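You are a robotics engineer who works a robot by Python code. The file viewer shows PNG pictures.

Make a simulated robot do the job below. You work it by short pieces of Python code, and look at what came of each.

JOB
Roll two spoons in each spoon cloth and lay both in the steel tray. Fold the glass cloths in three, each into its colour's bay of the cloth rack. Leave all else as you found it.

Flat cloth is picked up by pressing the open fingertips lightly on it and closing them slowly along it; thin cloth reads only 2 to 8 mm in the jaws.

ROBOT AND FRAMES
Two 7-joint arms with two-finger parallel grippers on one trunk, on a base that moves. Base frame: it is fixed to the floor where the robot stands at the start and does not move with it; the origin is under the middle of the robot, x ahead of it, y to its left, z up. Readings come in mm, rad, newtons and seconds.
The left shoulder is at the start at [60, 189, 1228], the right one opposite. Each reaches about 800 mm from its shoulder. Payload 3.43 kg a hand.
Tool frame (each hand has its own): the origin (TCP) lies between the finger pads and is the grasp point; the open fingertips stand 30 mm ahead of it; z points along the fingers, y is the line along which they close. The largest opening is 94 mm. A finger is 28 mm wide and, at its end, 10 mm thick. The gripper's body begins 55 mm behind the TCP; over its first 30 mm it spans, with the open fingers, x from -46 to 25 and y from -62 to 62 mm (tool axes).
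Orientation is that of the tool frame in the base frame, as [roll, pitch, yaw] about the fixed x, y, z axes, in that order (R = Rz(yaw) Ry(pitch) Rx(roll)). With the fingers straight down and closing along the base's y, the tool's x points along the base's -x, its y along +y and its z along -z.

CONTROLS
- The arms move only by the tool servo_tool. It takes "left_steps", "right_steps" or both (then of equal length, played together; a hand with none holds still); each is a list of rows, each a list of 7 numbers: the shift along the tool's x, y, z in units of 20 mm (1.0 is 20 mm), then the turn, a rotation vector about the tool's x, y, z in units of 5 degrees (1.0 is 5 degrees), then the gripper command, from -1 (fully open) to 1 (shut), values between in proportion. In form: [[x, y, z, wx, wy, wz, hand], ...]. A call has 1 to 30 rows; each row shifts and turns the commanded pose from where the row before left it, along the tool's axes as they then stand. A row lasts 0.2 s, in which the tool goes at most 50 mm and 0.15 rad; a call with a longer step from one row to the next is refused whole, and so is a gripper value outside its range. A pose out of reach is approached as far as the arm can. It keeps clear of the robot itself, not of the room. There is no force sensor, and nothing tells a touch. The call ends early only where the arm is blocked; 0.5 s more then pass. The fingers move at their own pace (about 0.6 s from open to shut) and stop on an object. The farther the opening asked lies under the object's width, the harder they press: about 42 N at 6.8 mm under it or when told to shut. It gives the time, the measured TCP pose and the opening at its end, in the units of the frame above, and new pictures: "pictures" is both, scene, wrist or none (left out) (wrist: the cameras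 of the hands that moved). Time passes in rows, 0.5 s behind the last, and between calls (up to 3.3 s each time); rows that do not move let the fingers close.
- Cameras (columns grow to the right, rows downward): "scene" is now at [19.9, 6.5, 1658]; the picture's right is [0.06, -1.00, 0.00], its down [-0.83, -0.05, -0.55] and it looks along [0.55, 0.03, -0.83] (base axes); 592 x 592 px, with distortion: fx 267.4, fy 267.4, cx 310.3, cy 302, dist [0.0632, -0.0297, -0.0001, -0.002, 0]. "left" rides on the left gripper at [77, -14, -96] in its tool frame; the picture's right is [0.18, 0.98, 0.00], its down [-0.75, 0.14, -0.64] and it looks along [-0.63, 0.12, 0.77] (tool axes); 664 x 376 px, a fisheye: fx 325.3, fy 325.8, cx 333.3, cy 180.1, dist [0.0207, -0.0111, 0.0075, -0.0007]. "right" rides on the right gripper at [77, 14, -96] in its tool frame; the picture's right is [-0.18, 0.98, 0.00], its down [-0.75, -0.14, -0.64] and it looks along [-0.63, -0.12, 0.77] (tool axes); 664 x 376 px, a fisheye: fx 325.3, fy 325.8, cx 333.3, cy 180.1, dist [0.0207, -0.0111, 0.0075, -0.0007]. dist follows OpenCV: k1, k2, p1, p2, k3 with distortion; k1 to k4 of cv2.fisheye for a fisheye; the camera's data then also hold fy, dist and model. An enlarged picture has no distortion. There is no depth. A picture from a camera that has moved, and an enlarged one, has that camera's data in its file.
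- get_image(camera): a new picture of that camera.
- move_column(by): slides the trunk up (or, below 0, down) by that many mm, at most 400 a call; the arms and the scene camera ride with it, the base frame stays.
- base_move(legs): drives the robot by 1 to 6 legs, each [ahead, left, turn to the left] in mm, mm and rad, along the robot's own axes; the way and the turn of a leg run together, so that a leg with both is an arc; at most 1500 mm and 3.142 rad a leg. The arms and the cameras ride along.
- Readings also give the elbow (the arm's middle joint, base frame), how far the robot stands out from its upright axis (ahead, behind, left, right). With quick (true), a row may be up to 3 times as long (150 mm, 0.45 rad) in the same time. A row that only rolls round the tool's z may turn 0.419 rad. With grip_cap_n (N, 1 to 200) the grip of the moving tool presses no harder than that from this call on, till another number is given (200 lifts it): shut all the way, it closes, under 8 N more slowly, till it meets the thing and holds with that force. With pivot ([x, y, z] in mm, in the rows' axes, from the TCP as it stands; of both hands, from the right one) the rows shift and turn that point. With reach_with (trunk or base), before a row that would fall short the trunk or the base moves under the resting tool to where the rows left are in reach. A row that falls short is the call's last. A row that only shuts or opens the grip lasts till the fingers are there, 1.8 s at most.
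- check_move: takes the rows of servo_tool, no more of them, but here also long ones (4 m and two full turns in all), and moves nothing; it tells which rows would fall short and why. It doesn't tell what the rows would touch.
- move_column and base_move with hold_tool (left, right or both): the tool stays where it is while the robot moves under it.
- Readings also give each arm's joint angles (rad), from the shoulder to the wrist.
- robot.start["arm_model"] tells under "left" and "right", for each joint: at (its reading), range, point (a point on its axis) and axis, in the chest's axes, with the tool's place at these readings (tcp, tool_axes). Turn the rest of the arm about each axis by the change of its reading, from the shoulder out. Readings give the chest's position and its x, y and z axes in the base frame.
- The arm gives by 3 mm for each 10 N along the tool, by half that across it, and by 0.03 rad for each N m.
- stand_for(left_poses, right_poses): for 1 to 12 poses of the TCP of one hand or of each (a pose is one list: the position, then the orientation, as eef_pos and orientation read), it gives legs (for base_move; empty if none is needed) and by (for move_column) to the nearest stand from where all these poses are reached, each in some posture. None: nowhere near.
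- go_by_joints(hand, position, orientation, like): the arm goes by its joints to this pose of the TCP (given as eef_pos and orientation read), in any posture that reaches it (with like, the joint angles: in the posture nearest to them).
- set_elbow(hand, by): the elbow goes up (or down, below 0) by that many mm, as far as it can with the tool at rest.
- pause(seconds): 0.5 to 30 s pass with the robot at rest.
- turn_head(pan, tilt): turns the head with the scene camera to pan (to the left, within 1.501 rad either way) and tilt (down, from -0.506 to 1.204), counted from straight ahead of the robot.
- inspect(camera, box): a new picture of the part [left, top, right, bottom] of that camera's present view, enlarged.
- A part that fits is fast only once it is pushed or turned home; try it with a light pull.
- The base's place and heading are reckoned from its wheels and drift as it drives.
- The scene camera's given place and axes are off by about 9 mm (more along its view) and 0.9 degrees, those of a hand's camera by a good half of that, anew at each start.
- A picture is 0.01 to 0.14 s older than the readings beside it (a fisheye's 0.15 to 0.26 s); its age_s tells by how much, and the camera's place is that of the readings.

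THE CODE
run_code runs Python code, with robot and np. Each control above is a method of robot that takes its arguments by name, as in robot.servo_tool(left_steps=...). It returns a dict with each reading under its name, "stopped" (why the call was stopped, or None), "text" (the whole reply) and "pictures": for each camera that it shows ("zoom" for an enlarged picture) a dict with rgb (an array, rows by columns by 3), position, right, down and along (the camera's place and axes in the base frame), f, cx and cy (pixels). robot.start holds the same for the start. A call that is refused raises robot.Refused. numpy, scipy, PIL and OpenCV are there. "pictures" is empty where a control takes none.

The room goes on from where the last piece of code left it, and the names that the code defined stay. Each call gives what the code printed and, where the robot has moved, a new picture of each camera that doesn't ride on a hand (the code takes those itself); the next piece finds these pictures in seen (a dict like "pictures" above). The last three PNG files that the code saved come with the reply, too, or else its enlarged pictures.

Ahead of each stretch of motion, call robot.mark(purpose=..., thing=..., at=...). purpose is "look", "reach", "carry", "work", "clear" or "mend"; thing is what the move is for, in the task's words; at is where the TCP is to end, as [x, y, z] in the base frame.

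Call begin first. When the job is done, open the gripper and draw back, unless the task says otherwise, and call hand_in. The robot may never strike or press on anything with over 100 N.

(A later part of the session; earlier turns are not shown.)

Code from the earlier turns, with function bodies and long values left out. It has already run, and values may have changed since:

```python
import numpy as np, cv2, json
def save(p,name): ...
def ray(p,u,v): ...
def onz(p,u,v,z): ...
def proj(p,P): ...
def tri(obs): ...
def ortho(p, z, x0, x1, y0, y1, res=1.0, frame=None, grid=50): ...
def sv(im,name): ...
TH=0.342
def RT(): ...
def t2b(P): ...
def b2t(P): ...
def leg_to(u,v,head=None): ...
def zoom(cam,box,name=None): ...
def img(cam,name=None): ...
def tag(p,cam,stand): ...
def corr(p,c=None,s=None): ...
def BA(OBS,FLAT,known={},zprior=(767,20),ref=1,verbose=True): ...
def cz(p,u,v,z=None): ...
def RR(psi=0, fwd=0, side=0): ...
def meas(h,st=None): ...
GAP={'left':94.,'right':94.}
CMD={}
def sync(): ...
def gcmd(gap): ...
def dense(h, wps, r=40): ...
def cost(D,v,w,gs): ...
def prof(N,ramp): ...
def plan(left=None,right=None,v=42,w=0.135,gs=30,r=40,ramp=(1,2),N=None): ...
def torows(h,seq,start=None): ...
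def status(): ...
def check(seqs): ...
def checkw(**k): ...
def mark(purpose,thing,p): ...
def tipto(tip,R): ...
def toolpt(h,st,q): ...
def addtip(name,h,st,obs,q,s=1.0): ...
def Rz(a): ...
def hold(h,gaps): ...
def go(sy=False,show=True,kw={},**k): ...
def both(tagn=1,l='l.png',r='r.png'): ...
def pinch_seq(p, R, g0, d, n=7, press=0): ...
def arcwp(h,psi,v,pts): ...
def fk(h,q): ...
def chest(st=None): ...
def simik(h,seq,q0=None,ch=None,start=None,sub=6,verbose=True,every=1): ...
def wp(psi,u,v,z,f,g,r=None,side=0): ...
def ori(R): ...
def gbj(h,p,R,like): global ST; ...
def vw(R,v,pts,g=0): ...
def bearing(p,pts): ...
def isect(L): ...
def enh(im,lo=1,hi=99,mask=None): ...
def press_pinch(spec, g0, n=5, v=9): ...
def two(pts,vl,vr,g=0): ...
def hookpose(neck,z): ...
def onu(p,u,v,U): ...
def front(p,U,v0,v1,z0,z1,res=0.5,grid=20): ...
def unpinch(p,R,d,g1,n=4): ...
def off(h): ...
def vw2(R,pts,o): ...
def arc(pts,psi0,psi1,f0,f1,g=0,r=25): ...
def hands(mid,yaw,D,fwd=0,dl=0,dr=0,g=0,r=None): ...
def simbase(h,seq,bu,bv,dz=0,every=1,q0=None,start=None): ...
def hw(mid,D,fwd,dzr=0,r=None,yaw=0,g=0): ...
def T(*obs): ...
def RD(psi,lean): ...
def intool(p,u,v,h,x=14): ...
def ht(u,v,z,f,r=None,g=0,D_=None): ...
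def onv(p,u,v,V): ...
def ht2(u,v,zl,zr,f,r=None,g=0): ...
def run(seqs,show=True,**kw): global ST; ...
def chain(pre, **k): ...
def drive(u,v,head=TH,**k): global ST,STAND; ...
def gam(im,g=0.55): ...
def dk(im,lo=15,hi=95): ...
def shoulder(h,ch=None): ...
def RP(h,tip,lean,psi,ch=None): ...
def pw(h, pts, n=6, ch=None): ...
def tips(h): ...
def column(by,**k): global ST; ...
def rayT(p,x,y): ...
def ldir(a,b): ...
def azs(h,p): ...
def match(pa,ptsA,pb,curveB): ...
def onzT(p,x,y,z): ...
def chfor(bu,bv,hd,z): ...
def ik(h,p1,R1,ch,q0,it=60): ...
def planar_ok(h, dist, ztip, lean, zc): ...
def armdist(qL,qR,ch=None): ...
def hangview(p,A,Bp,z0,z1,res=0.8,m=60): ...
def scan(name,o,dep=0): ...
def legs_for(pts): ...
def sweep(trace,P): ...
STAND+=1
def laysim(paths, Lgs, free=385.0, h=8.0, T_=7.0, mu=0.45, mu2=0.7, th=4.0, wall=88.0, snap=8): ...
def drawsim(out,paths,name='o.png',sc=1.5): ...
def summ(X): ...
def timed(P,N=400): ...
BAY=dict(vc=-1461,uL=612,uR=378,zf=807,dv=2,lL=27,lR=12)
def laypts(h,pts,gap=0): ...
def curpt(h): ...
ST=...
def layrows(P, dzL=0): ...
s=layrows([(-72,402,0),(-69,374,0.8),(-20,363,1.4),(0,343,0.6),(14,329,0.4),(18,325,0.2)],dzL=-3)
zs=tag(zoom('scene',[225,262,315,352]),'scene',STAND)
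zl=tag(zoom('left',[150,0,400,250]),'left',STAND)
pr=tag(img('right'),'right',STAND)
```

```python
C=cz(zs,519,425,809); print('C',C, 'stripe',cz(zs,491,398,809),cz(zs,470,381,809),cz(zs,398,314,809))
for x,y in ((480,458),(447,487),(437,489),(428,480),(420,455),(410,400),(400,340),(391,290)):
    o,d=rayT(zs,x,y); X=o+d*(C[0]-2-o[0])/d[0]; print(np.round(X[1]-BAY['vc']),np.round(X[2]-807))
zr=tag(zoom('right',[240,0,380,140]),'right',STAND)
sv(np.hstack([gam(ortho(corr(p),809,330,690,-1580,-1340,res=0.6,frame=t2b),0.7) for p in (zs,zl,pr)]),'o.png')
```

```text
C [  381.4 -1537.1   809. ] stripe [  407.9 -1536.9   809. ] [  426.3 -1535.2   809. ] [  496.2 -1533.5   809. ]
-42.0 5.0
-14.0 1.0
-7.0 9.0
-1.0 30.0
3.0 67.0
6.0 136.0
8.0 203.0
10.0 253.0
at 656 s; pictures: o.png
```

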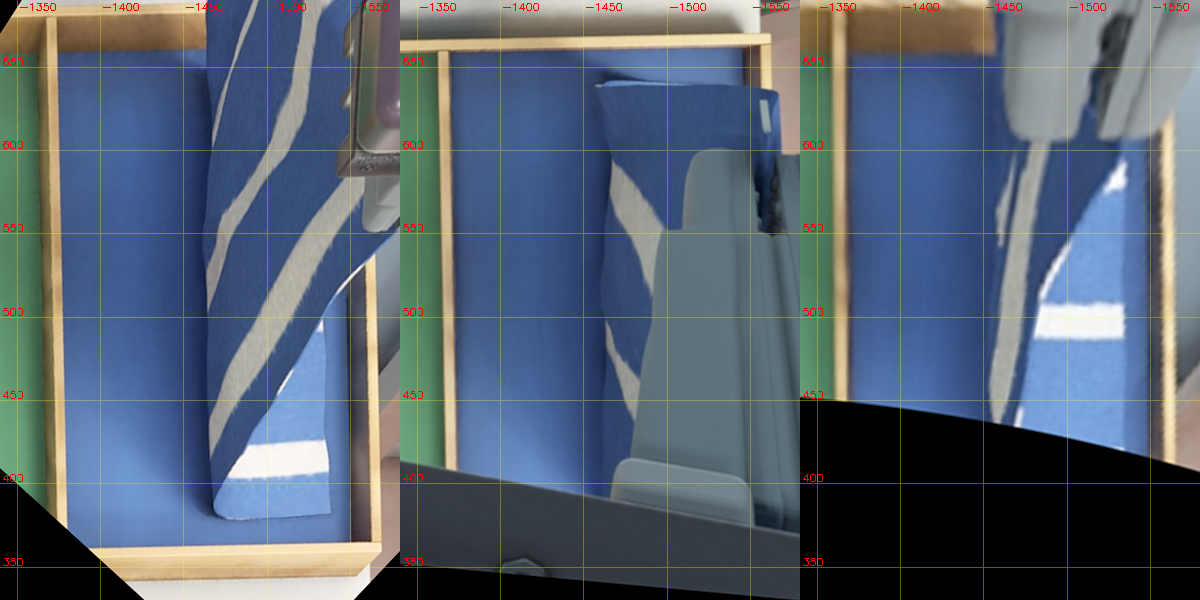

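```python
pre=[(-76,395,0),(-76,384,0.5),(-50,378,1.0),(-20,355,0.6),(18,325,0.8),(18,325,0.4)]
PA=pre+[(66,272,0.8),(62,258,0.3),(-82,130,2.0),(-80,116,0.3),(15,26,1.3),(35,14,0.5)]
PB=pre+[(58,280,0.8),(54,266,0.3),(-82,138,2.0),(-80,122,0.3),(15,26,1.3),(35,14,0.5)]
paths=[PA]*3+[PB]*3
out=laysim2(paths,[9,12,15]*2,free=388.,T_=9,snap=18)
drawsim(out,[np.array(p)[:,:2] for p in paths],sc=1.1)
for b in range(6):
    X=out[5,b]; print(summ(out[-1,b]),'| heel',np.round(np.interp([10,30,70,140],X[::-1,1],X[::-1,0])))
```

```text
end -75  fold1 78 (s 154)  fold2 -58 (s 291)  tips 35  maxz 12 | heel [-8.  1.  9. 15.]
end -77  fold1 77 (s 154)  fold2 -60 (s 291)  tips 35  maxz 10 | heel [-9.  2.  9. 15.]
end -76  fold1 76 (s 154)  fold2 -61 (s 291)  tips 35  maxz 10 | heel [-9.  2. 10. 16.]
end -75  fold1 70 (s 145)  fold2 -66 (s 283)  tips 35  maxz 12 | heel [-8.  1.  9. 15.]
end -77  fold1 69 (s 145)  fold2 -68 (s 283)  tips 35  maxz 10 | heel [-9.  2.  9. 15.]
end -76  fold1 69 (s 145)  fold2 -68 (s 283)  tips 35  maxz 11 | heel [-9.  2. 10. 16.]
at 656 s; pictures: o.png
```

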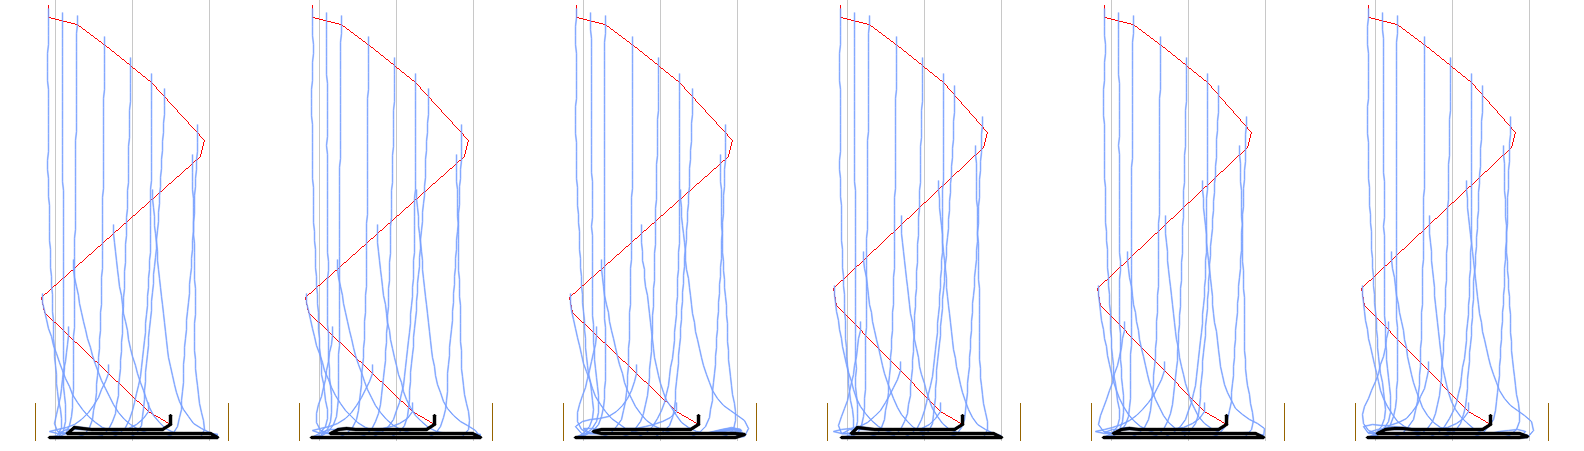

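```python
s=layrows([(18,325,0),(22,321,0.2),(56,282,0.8),(52,268,0.4),(-76,145,2.0,30,12),(-82,137,0.4,30,12)],dzL=-3)
mark('work','blue glass cloth',s['left'][-1][0])
run(s)
zs=tag(zoom('scene',[225,262,315,352]),'scene',STAND); sv(gam(zs['rgb'],0.7),'zs.png')
pl=tag(img('left'),'left',STAND); pr=tag(img('right'),'right',STAND); sv(np.hstack([gam(pl['rgb'],0.7),gam(pr['rgb'],0.7)]),'r.png')
sv(np.hstack([gam(ortho(corr(p),812,330,690,-1580,-1340,res=0.6,frame=t2b),0.7) for p in (zs,pl,pr)]),'o.png')
```

```text
left at [  602.8 -1529.7   964.3] err [ 1.6  0.8 -2.7] rot err [0.2 0.3 0.2] gap 2.3 q [0.04, 1.46, 0.35, 0.46, 0.0, 0.35, -2.38]
right at [  372.3 -1544.8   973.2] err [ 0.1 -2.  -0.1] rot err [ 0.   0.1 -0.4] gap 2.3 q [-0.44, 1.17, 0.42, 0.92, -0.0, 0.43, -0.36]
t 659.8 stopped None base [  -40.5 -1177. ] chest z 1345.7 out [727.0, 250.0, 305.0, 275.0]
at 660 s; pictures: scene, zs.png, r.png, o.png
```

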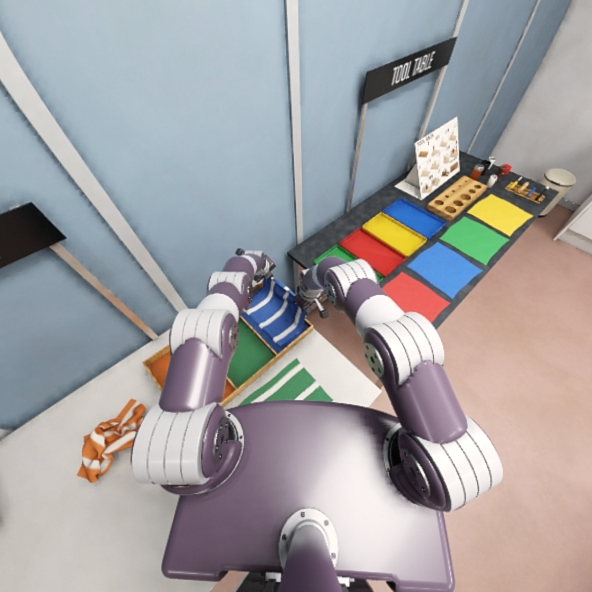

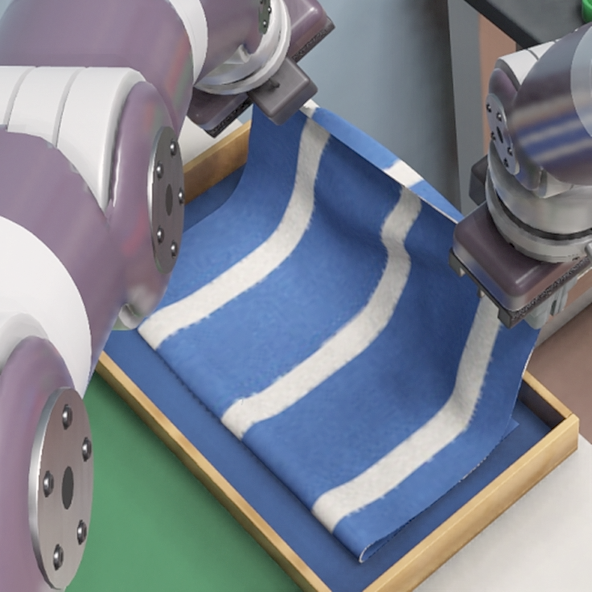

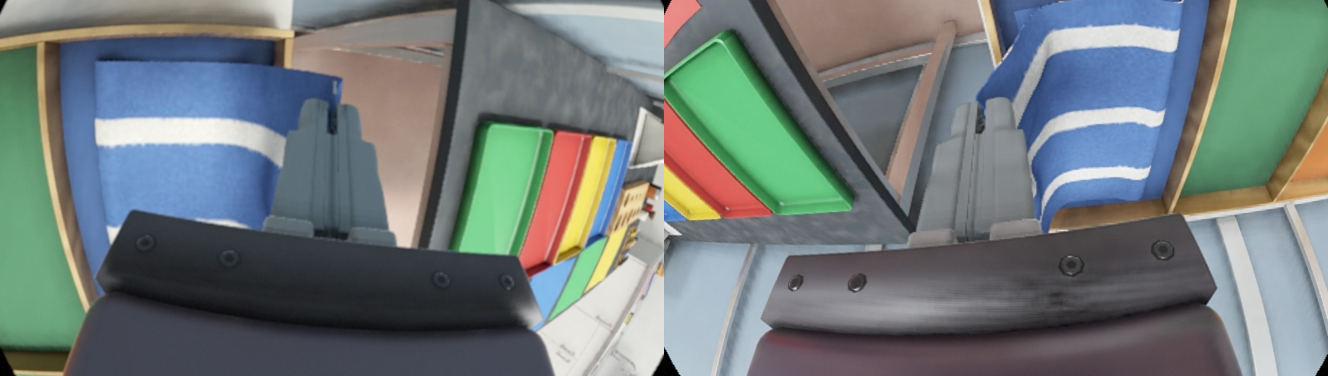

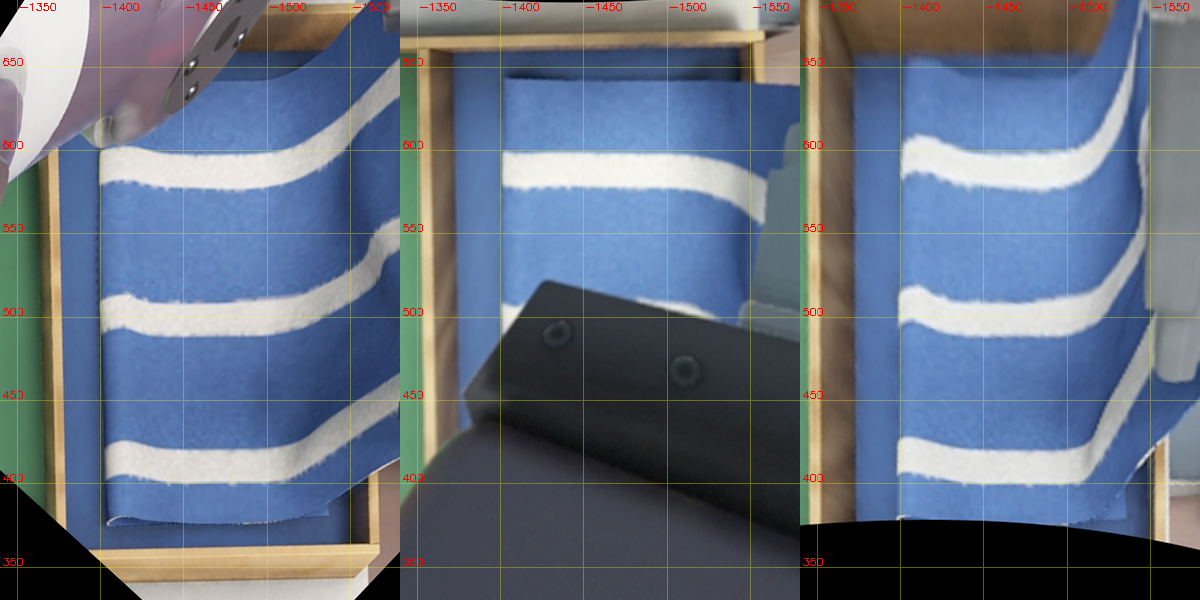

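```python
s=layrows([(-82,137,0,30,12),(-81,132,0.2,30,12),(-77,118,0.4,30,12),(8,48,1.6,26,11),(34,31,0.6,24,10),(34,20,0.4,24,10),(33,17,0.2,24,10)],dzL=0)
mark('work','blue glass cloth',s['left'][-1][0])
run(s)
zs=tag(zoom('scene',[225,262,315,352]),'scene',STAND); sv(gam(zs['rgb'],0.7),'zs.png')
pl=tag(img('left'),'left',STAND); pr=tag(img('right'),'right',STAND); sv(np.hstack([gam(pl['rgb'],0.7),gam(pr['rgb'],0.7)]),'r.png')
sv(np.hstack([gam(ortho(corr(p),816,330,690,-1580,-1340,res=0.6,frame=t2b),0.7) for p in (zs,pl,pr)]),'o.png')
```

```text
left at [  602.9 -1415.8   848.7] err [ 0.8  3.1 -2.7] rot err [-0.   0.2  0.1] gap 2.3 q [0.19, 1.68, 0.36, 0.44, 0.01, 0.25, -2.53]
right at [  372.8 -1430.3   853.4] err [-0.  -1.1 -0.1] rot err [-0.4 -0.  -0.1] gap 2.3 q [-0.65, 1.54, 0.35, 0.7, -0.02, 0.38, -0.14]
t 663.9 stopped None base [  -40.5 -1177. ] chest z 1345.5 out [644.0, 250.0, 377.0, 279.0]
at 664 s; pictures: scene, zs.png, r.png, o.png
```

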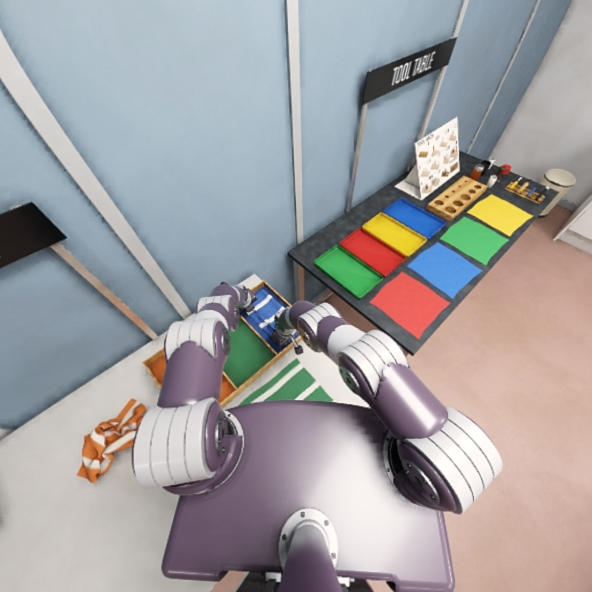

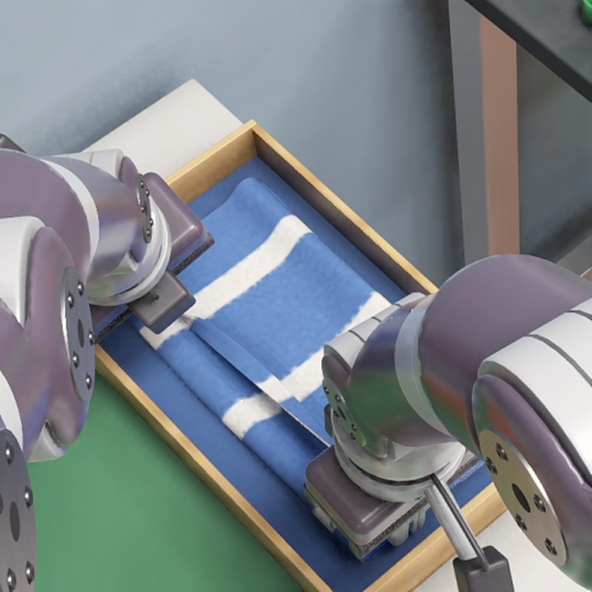

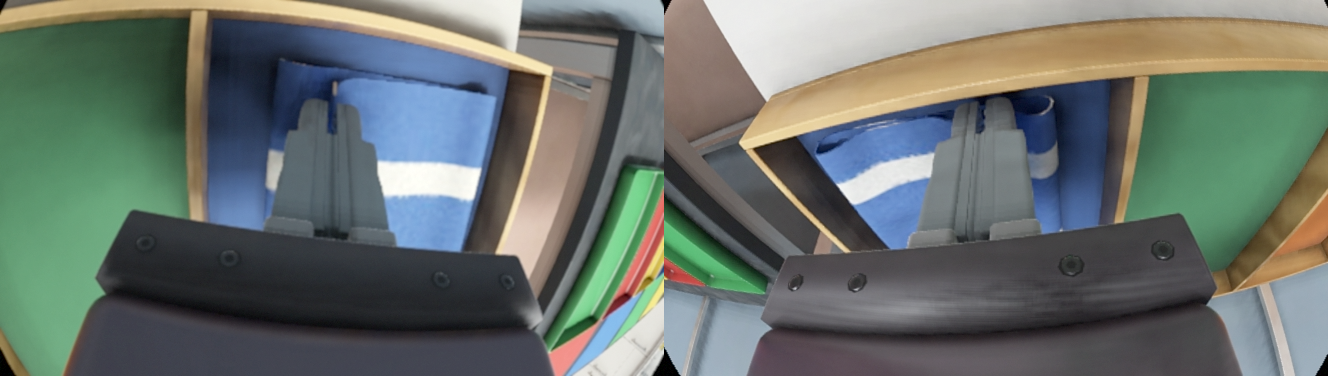

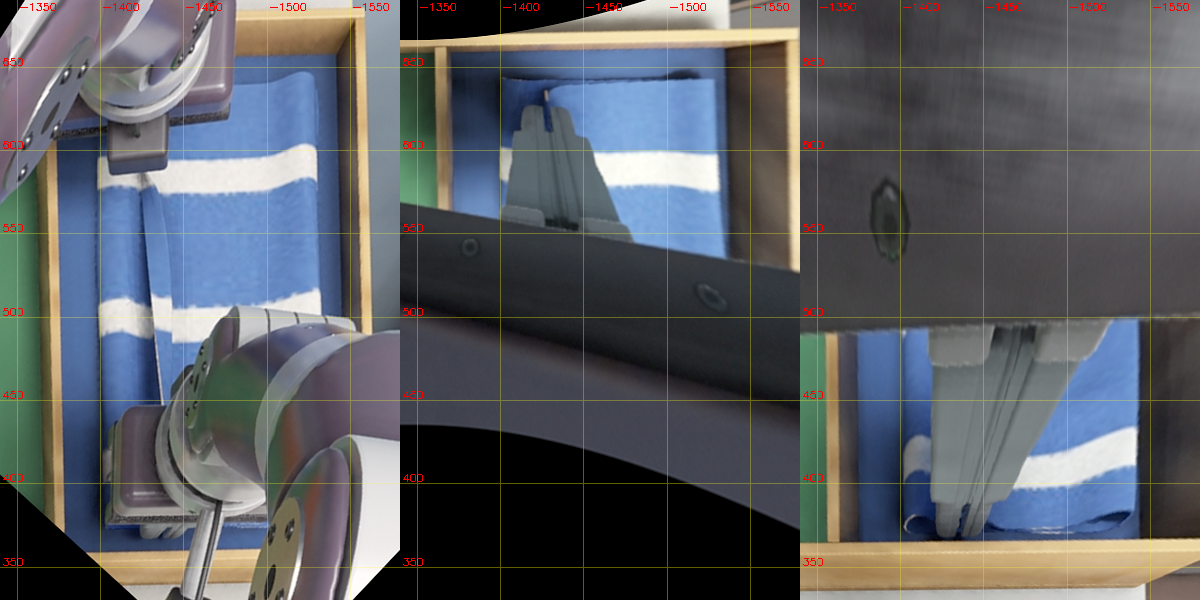

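```python
def release(fw=(4,10),g=36,up=50):
    out={}
    for h,f in zip(('left','right'),fw):
        p,R=CMD[h]; rows=[(p+[0,0,0.6*i],R,g*i/4) for i in range(1,5)]+[(p+[0,f*0.4,3],R,g),(p+[0,f,8],R,g),(p+[0,f,20],R,g),(p+[0,f,38],R,g),(p+[0,f,up],R,g)]
        out[h]=rows
    return out
s=release()
mark('clear','blue glass cloth',s['left'][-1][0])
run(s)
zs=tag(zoom('scene',[225,262,315,352]),'scene',STAND); sv(gam(zs['rgb'],0.7),'zs.png')
pl=tag(img('left'),'left',STAND); pr=tag(img('right'),'right',STAND); sv(np.hstack([gam(pl['rgb'],0.7),gam(pr['rgb'],0.7)]),'r.png')
sv(np.hstack([gam(ortho(corr(p),816,330,690,-1580,-1340,res=0.6,frame=t2b),0.7) for p in (zs,pl,pr)]),'o.png')
```

```text
left at [  606.  -1414.7   898.9] err [ 3.9  0.2 -2.5] rot err [-0.  -0.2  0.1] gap 35.8 q [0.19, 1.4, 0.55, 0.56, 0.01, 0.21, -2.54]
right at [  372.2 -1419.5   902.8] err [-0.7 -0.3 -0.7] rot err [-0.1  0.1 -0.1] gap 36.1 q [-0.67, 1.32, 0.44, 0.86, -0.02, 0.35, -0.12]
t 667.2 stopped None base [  -40.5 -1177. ] chest z 1349.5 out [655.0, 250.0, 380.0, 279.0]
at 667 s; pictures: scene, zs.png, r.png, o.png
```

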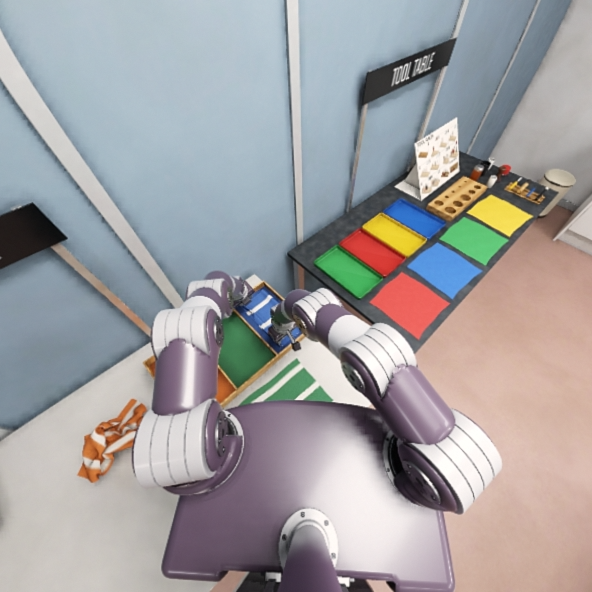

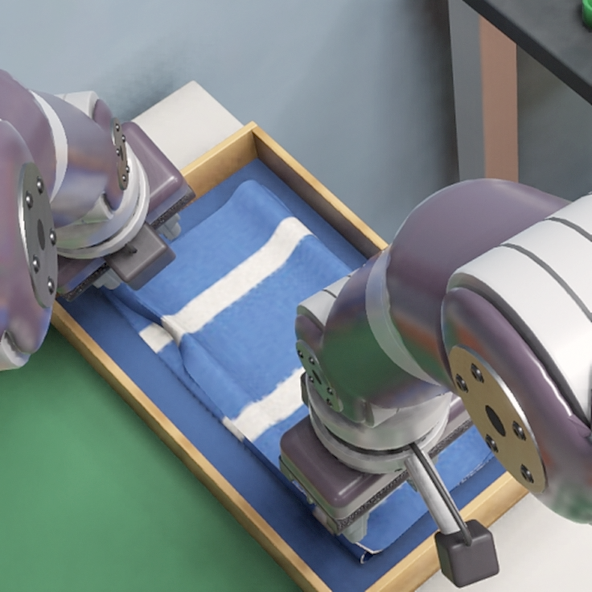

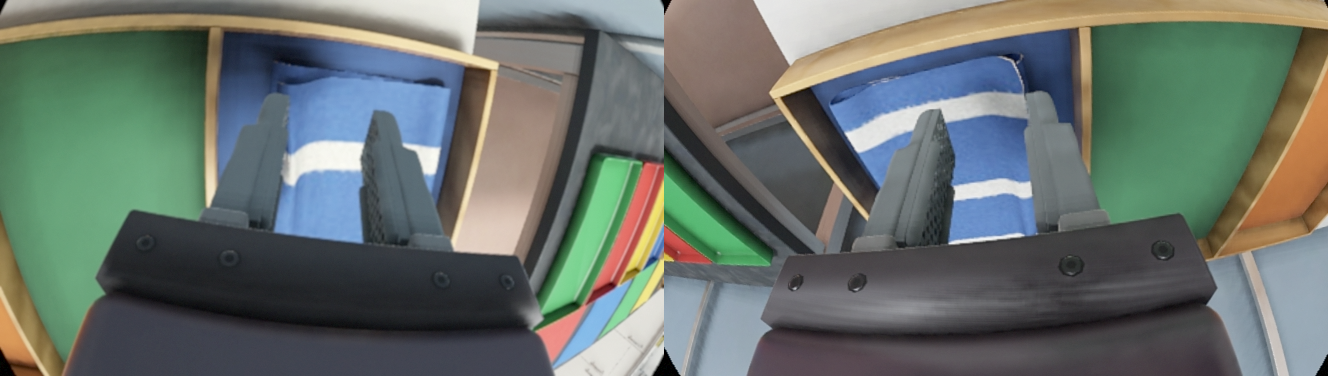

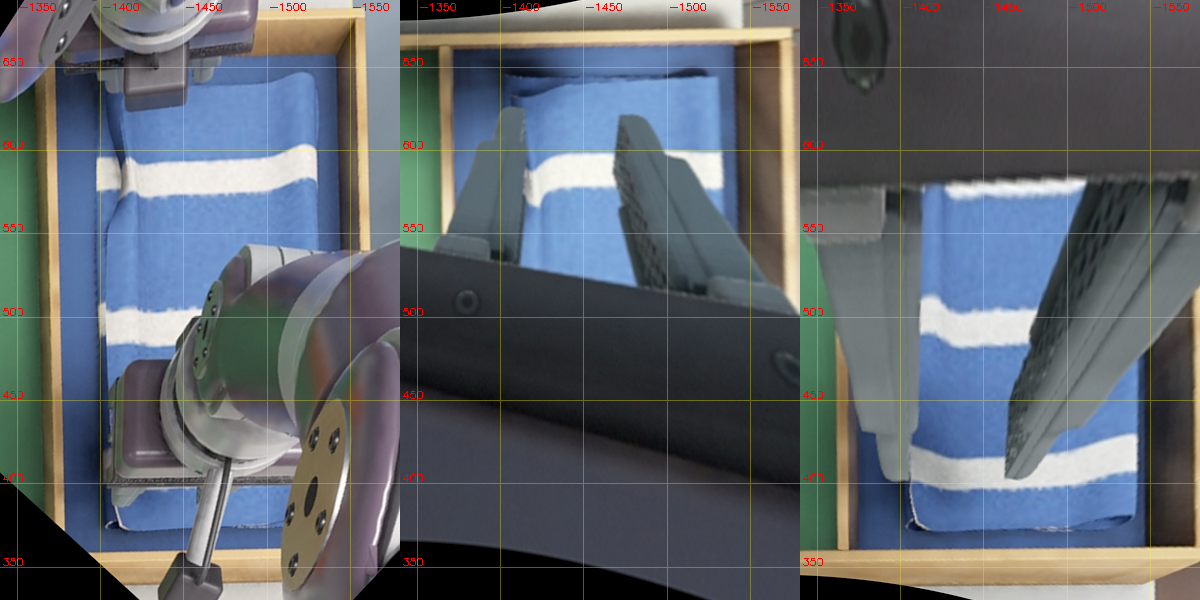

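```python
zs=tag(zoom('scene',[235,290,275,330]),'scene',STAND); sv(gam(zs['rgb'],0.7),'zs.png')
zl=tag(zoom('left',[240,40,400,200]),'left',STAND); sv(gam(zl['rgb'],0.7),'zl.png')
zr=tag(zoom('right',[230,30,450,250]),'right',STAND); sv(gam(zr['rgb'],0.7),'zr.png')
```

```text
at 667 s; pictures: zs.png, zl.png, zr.png
```

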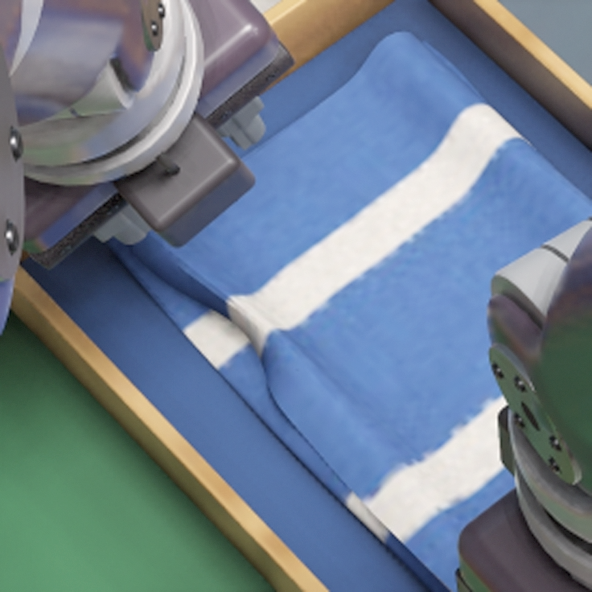

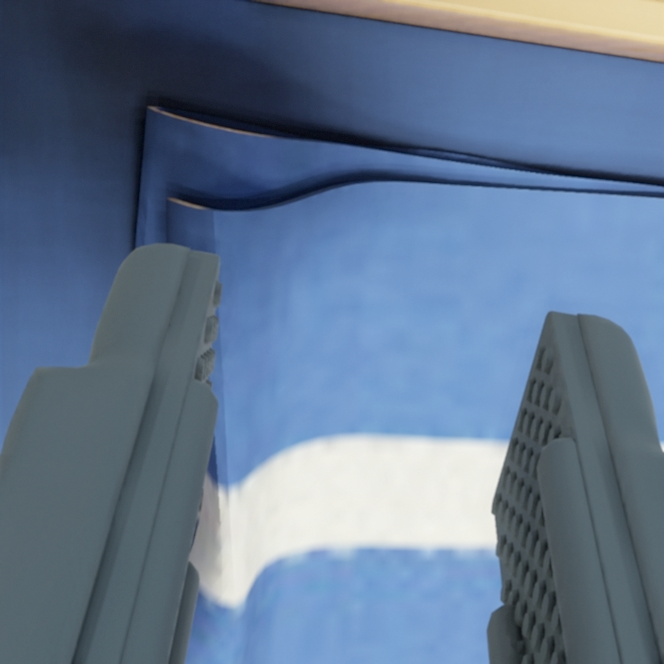

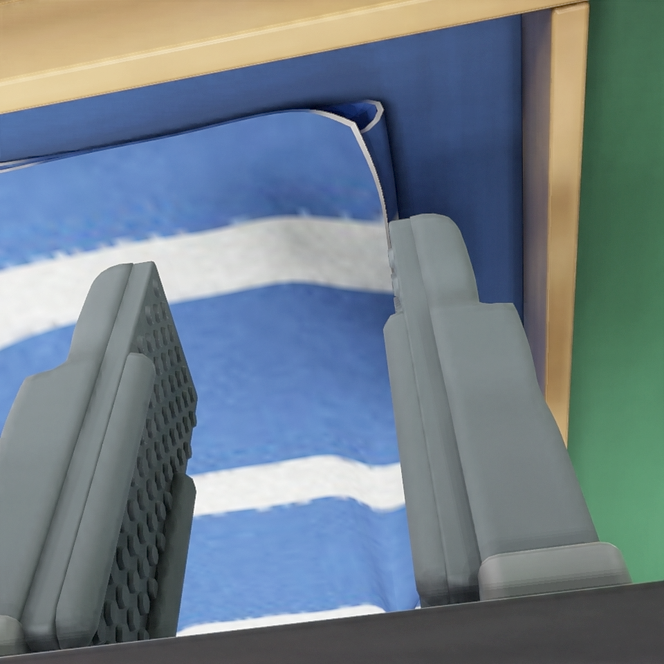

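```python
for zc in (1412,1346,1280):
    for zt in (800,950,1100,1180,1245):
        row=[]
        for lean in (0,10,20,30):
            ok=[]
            for dist in range(200,700,20):
                q,e=planar_ok('right',dist,zt,lean,zc)
                if e<1 and q[5]<0.93 and q[3]>0.25: ok.append(dist)
            row.append((min(ok),max(ok)) if ok else None)
        print(zc,zt,row)
zs=tag(zoom('scene',[235,330,365,460]),'scene',STAND); sv(gam(ortho(corr(zs),802,-20,380,-1600,-1150,res=0.6,frame=t2b),0.8),'o.png')
```

```text
1412 800 [(200, 440), (200, 480), (200, 520), (200, 540)]
1412 950 [(200, 520), (200, 580), (200, 620), (200, 640)]
1412 1100 [(200, 520), (200, 600), (200, 660), (200, 680)]
1412 1180 [(200, 500), (200, 580), (200, 660), (200, 680)]
1412 1245 [(200, 460), (200, 560), (240, 640), (260, 680)]
1346 800 [(200, 500), (200, 540), (200, 560), (200, 580)]
1346 950 [(200, 540), (200, 600), (200, 640), (200, 680)]
1346 1100 [(200, 520), (200, 600), (200, 660), (200, 680)]
1346 1180 [(200, 460), (200, 560), (240, 640), (260, 680)]
1346 1245 [(200, 360), (220, 500), (260, 600), (280, 680)]
1280 800 [(200, 520), (200, 580), (200, 600), (200, 640)]
1280 950 [(200, 540), (200, 600), (200, 660), (200, 680)]
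1280 1100 [(200, 460), (200, 560), (220, 640), (260, 680)]
1280 1180 [(200, 360), (220, 500), (260, 600), (280, 680)]
1280 1245 [None, (220, 400), (260, 540), (300, 660)]
at 667 s; pictures: o.png
```

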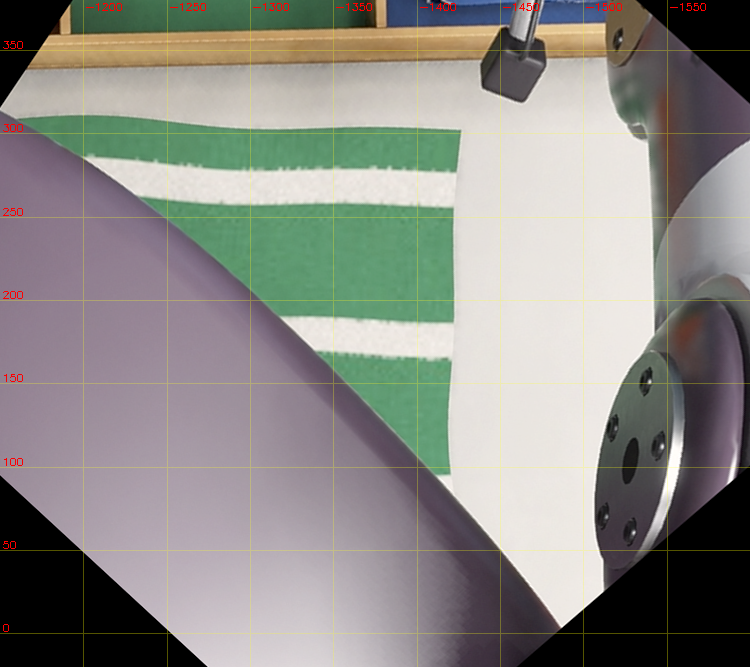

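```python
cl=list(curpt('left')); cl[4]%=360; cr=list(curpt('right')); print(np.round(cl,1),np.round(cr,1))
dB=np.array([5,132.])
PL=np.array([284,-1405.])-dB; PR=np.array([58,-1407.])-dB
L=pw('left',[cl,(560,-1440,925,20,180,33),(*PL,940,4,180,31)],n=6); Rr=pw('right',[cr,(325,-1440,925,8,0,33),(*PR,940,0,0,31)],n=6)
s=plan(left=L,right=Rr,v=32,ramp=(2,3))
qL=simik('left',s['left'],every=4); qR=simik('right',s['right'],every=4); print(armdist(qL,qR).min()); check(s)
```

```text
[  612. -1422.   874.    24.   180.    36.] [  378. -1420.   874.    10.     0.    36.]
l 0 [595.0, -1418.0, 909.0] [0.18, 1.34, 0.58, 0.6, 0.0, 0.21, -2.51] 
l 4 [502.0, -1452.0, 956.0] [0.01, 1.01, 0.75, 0.85, -0.0, 0.23, -2.35] 
l 8 [382.0, -1496.0, 964.0] [-0.23, 0.92, 0.79, 0.95, -0.01, 0.31, -2.1] 
l 12 [286.0, -1532.0, 970.0] [-0.45, 0.95, 0.74, 0.93, -0.0, 0.45, -1.88] 
l 13 [278.0, -1535.0, 970.0] [-0.47, 0.95, 0.73, 0.92, -0.0, 0.46, -1.86] 
r 0 [366.0, -1422.0, 911.0] [-0.66, 1.29, 0.45, 0.89, -0.0, 0.34, -0.14] 
r 4 [273.0, -1457.0, 957.0] [-0.55, 0.91, 0.67, 1.28, -0.0, 0.17, -0.25] 
r 8 [156.0, -1500.0, 964.0] [-0.32, 0.68, 0.89, 1.5, 0.04, 0.01, -0.53] 
r 12 [60.0, -1536.0, 970.0] [-0.03, 0.44, 1.22, 1.46, 0.04, 0.02, -0.82] 
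r 13 [53.0, -1539.0, 970.0] [-0.0, 0.44, 1.22, 1.47, 0.02, 0.01, -0.82] 
183.0
14 rows: every row is in reach
at 667 s; pictures: scene
```

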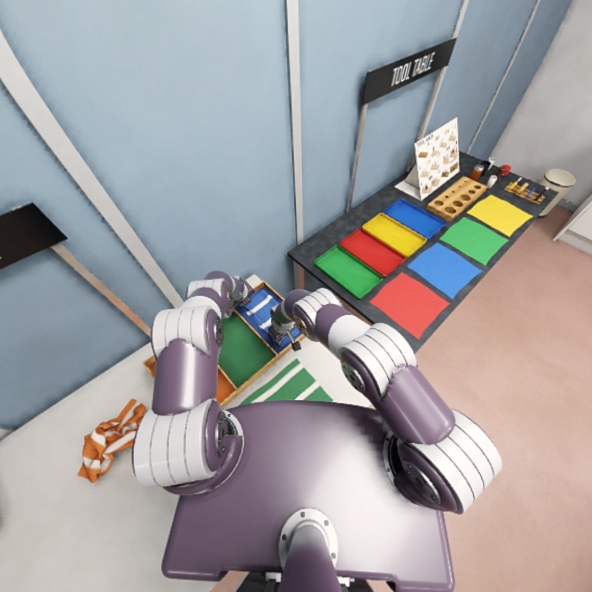

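```python
L=pw('left',[cl,(560,-1440,925,20,180,33),(*PL,940,0,180,31)],n=6)
s=plan(left=L,right=Rr,v=32,ramp=(2,3))
mark('reach','green glass cloth',[284,-1405,830])
if run(s):
    legs,tr_=legs_for([(-35,-1045,-46)]); t0=ST['time_s']
    ST=robot.base_move(legs=legs); STAND+=1; print(ST['stopped'],ST['time_s']-t0)
    column(-55); print('heading',np.degrees(ST['robot x, y, heading'][2]-TH))
    print(tips('left'),tips('right'))
    pl=tag(img('left'),'left',STAND); pr=tag(img('right'),'right',STAND); sv(np.hstack([pl['rgb'],pr['rgb']]),'r.png')
    zs=tag(zoom('scene',[240,260,420,440],'zs.png'),'scene',STAND)
    sv(np.hstack([gam(ortho(corr(p),802,0,360,-1500,-1300,res=0.5,frame=t2b,grid=20),0.8) for p in (zs,pl,pr)]),'o.png')
```

```text
left at [  283.1 -1536.2   966.5] err [ 4.1  0.8 -3.5] rot err [-0.  -0.3 -0. ] gap 31.5 q [-0.46, 1.02, 0.65, 0.89, -0.01, 0.57, -1.86]
right at [   52.7 -1539.6   967.9] err [-0.3 -0.6 -2.1] rot err [-0.  -0.1 -0.1] gap 31.5 q [-0.0, 0.44, 1.21, 1.49, -0.22, 0.0, -0.58]
t 671.0 stopped None base [  -40.5 -1177. ] chest z 1348.9 out [544.0, 250.0, 276.0, 257.0]
stopped in leg 1: the robot was blocked (the scanner: something stands in the base's way); the commanded pose is now the measured one 4.2999999999999545
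left at [  285.8 -1461.7   912. ] err [0. 0. 0.] rot err [0. 0. 0.] gap 31.5 q [-0.46, 1.02, 0.66, 0.88, -0.01, 0.57, -1.86]
right at [   53.6 -1466.1   912.5] err [0. 0. 0.] rot err [0. 0. 0.] gap 31.5 q [-0.0, 0.44, 1.22, 1.48, -0.21, 0.0, -0.58]
t 676.5 stopped None base [  -34.5 -1103.2] chest z 1295.0 out [544.0, 264.0, 276.0, 259.0]
heading -46.18039828754436
[  286.  -1461.7   882. ] [   53.6 -1466.1   882.5]
at 676 s; pictures: scene, r.png, zs.png, o.png
```

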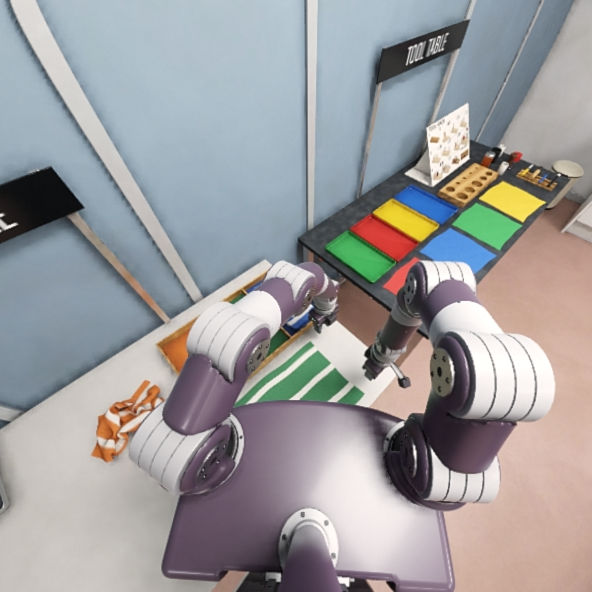

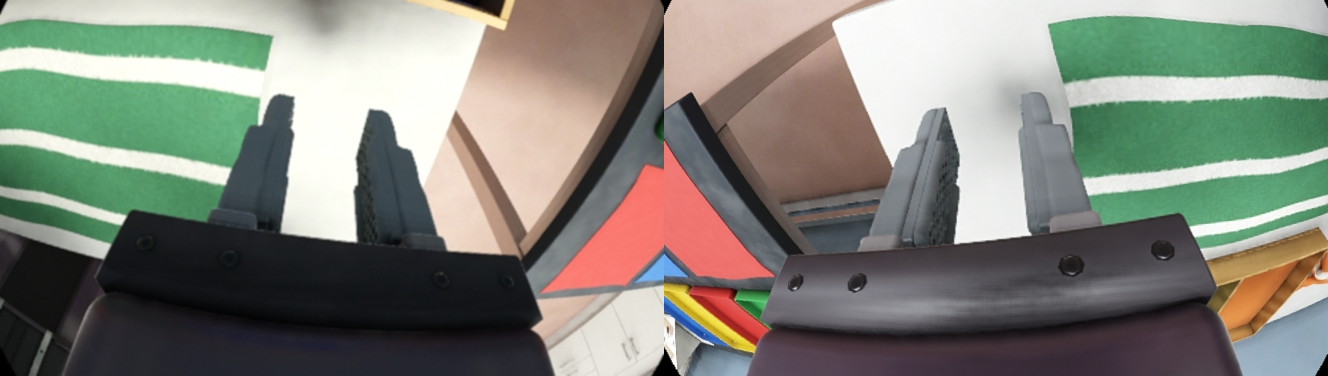

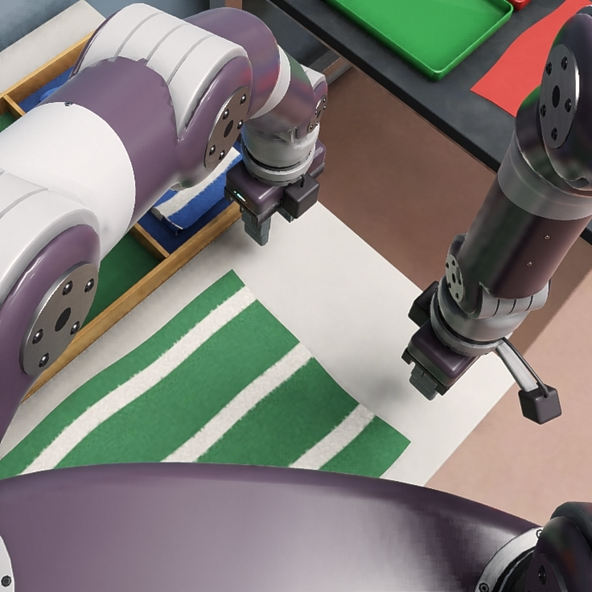

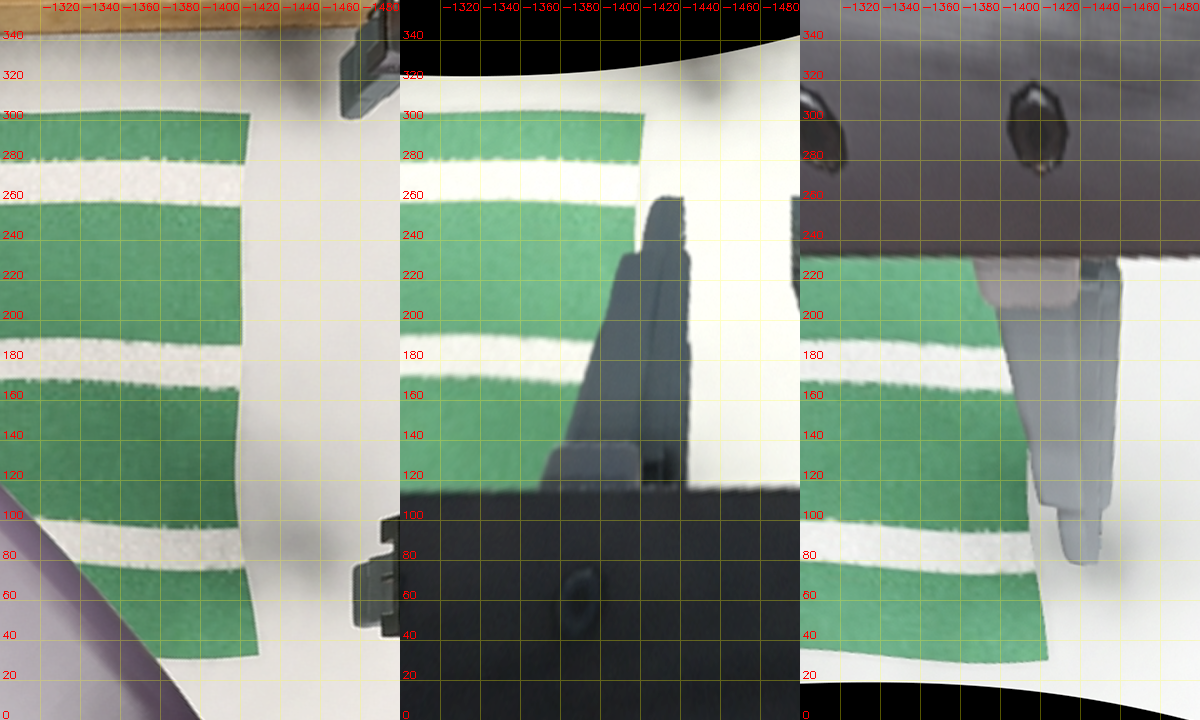

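```python
zl=tag(zoom('left',[0,190,186,376]),'left',STAND); sv(gam(zl['rgb'],0.5),'zl.png')
zs2=tag(zoom('scene',[0,380,300,592]),'scene',STAND); sv(gam(zs2['rgb'],0.8),'zs.png')
ps=tag(img('scene'),'scene',STAND)
o=gam(ortho(corr(ps),800,-300,300,-1650,-300,res=1.2,frame=t2b),0.8); sv(o,'o.png')
print(b2t(corr(pl)['position']))
```

```text
[  362.2 -1451.9  1009.8]
at 676 s; pictures: zl.png, zs.png, o.png
```

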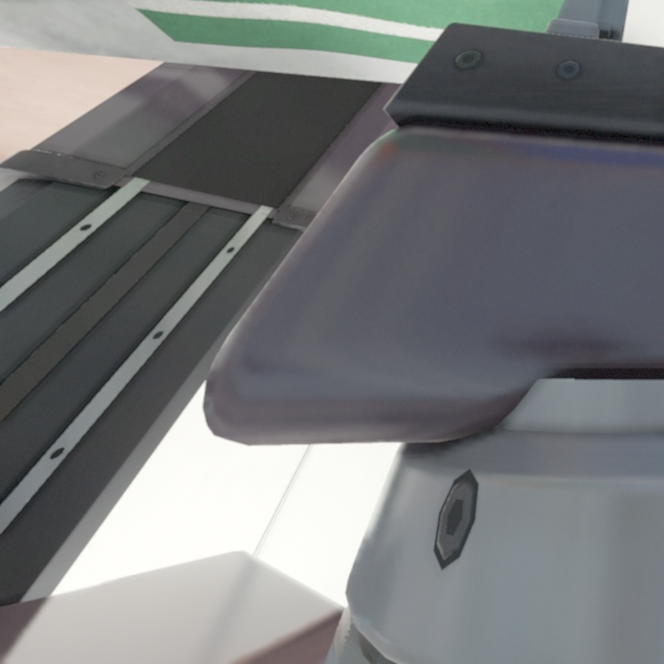

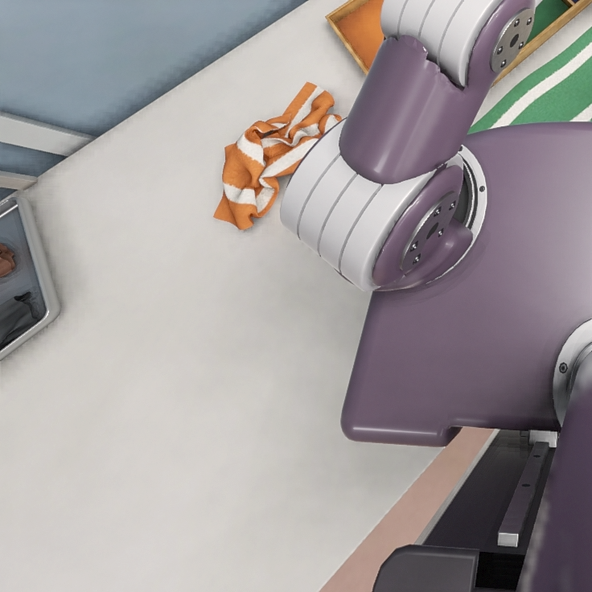

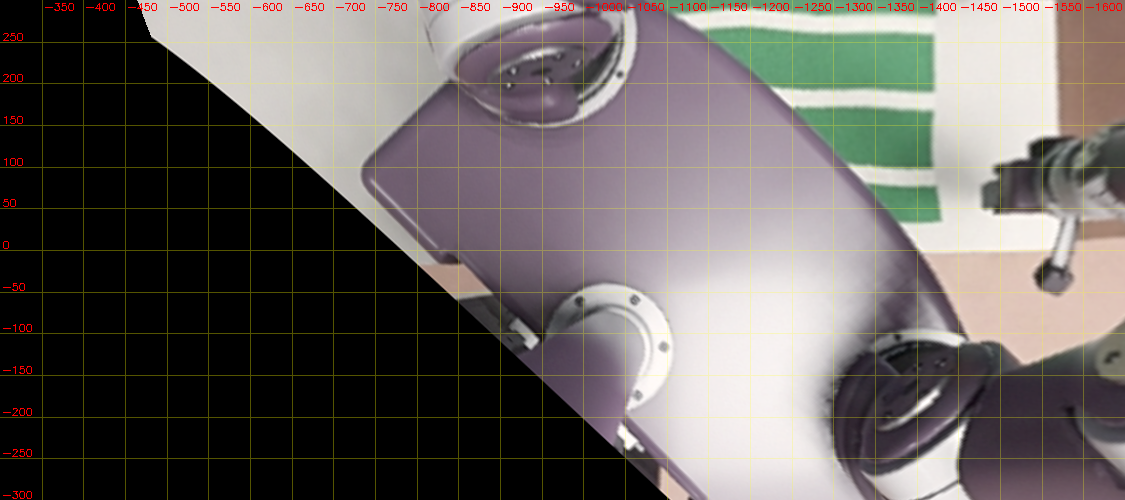

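```python
legs,tr_=legs_for([(-49,-1046,-46)]); t0=ST['time_s']; print(np.round(legs,3))
ST=robot.base_move(legs=legs); STAND+=1; print(ST['stopped'],ST['time_s']-t0)
sync(); status(); print('heading',np.degrees(ST['robot x, y, heading'][2]-TH))
print(tips('left'),tips('right'))
pl=tag(img('left'),'left',STAND); pr=tag(img('right'),'right',STAND); sv(np.hstack([pl['rgb'],pr['rgb']]),'r.png')
zl=tag(zoom('left',[240,0,440,200]),'left',STAND); zr=tag(zoom('right',[220,0,420,200]),'right',STAND)
sv(np.hstack([gam(ortho(corr(zl),802,230,330,-1470,-1350,res=0.2,frame=t2b,grid=10),0.8),gam(ortho(corr(zr),802,0,100,-1470,-1350,res=0.2,frame=t2b,grid=10),0.8)]),'o.png')
```

```text
[[-51.3  29.2   0. ]]
None 1.6000000000000227
left at [  272.5 -1401.7   911.3] err [0. 0. 0.] rot err [0. 0. 0.] gap 31.5 q [-0.46, 1.03, 0.66, 0.88, -0.01, 0.58, -1.86]
right at [   40.2 -1405.8   912.7] err [0. 0. 0.] rot err [0. 0. 0.] gap 31.5 q [-0.0, 0.45, 1.22, 1.48, -0.21, 0.0, -0.58]
t 678.1 stopped None base [  -49.7 -1044.3] chest z 1294.1 out [544.0, 261.0, 276.0, 256.0]
heading -45.836623610465864
[  272.6 -1401.7   881.3] [   40.2 -1405.8   882.7]
at 678 s; pictures: scene, r.png, o.png
```

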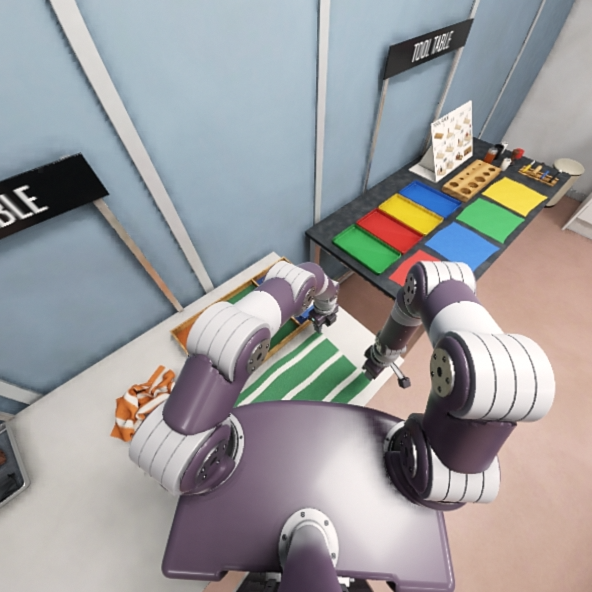

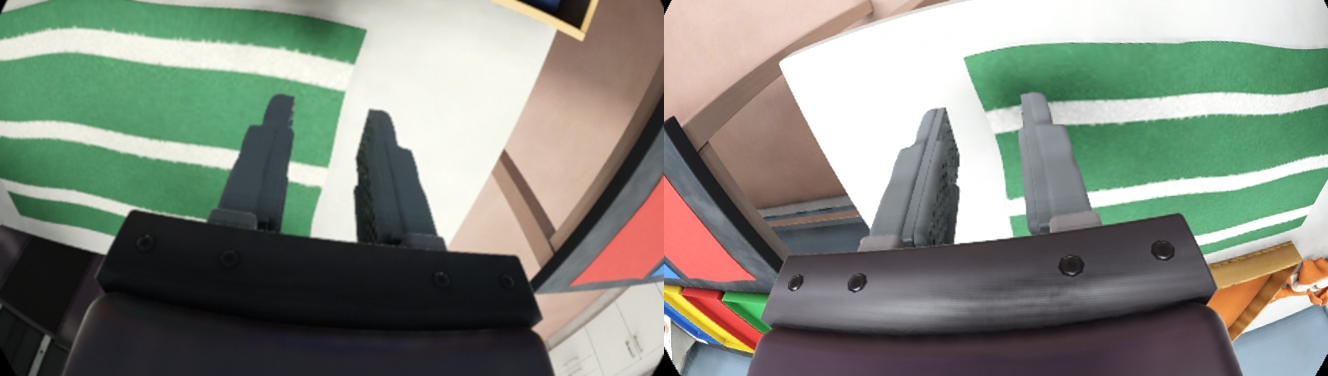

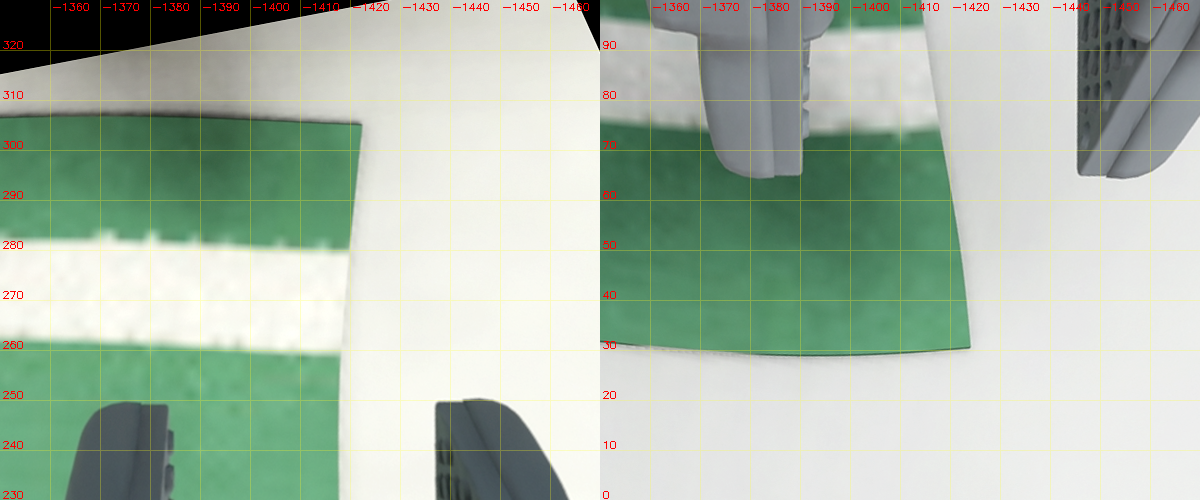

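```python
RL=RR(180); RRt=RR(0)
pL=np.array([286,-1400.5,827.3]); pR=np.array([49,-1402.5,827.3])
GAP['left']=GAP['right']=31
s=plan(left=[(pL+[0,0,40],RL,31,15),(pL+[0,0,12],RL,31)],right=[(pR+[0,0,40],RRt,31,15),(pR+[0,0,12],RRt,31)],v=18,ramp=(1,1))
for h,p,R in (('left',pL,RL),('right',pR,RRt)): s[h]+=[(p+[0,0,6],R,31),(p+[0,0,2],R,31),(p,R,31)]
mark('reach','green glass cloth',pL)
run(s)
zl=tag(zoom('left',[220,20,440,240],'zl.png'),'left',STAND); zr=tag(zoom('right',[210,20,430,240],'zr.png'),'right',STAND)
```

```text
left at [  285.2 -1401.5   830.8] err [-0.8 -1.   3.5] rot err [ 0.1 -0.2  0.2] gap 29.1 q [-0.44, 1.37, 0.53, 0.66, -0.01, 0.58, -1.9]
right at [   49.5 -1403.4   830.3] err [ 0.5 -0.9  3. ] rot err [0.1 0.1 0.1] gap 31.5 q [-0.04, 0.74, 1.33, 1.07, -0.2, 0.0, -0.57]
t 680.3 stopped None base [  -49.7 -1044.5] chest z 1295.3 out [553.0, 261.0, 276.0, 257.0]
at 680 s; pictures: scene, zl.png, zr.png
```

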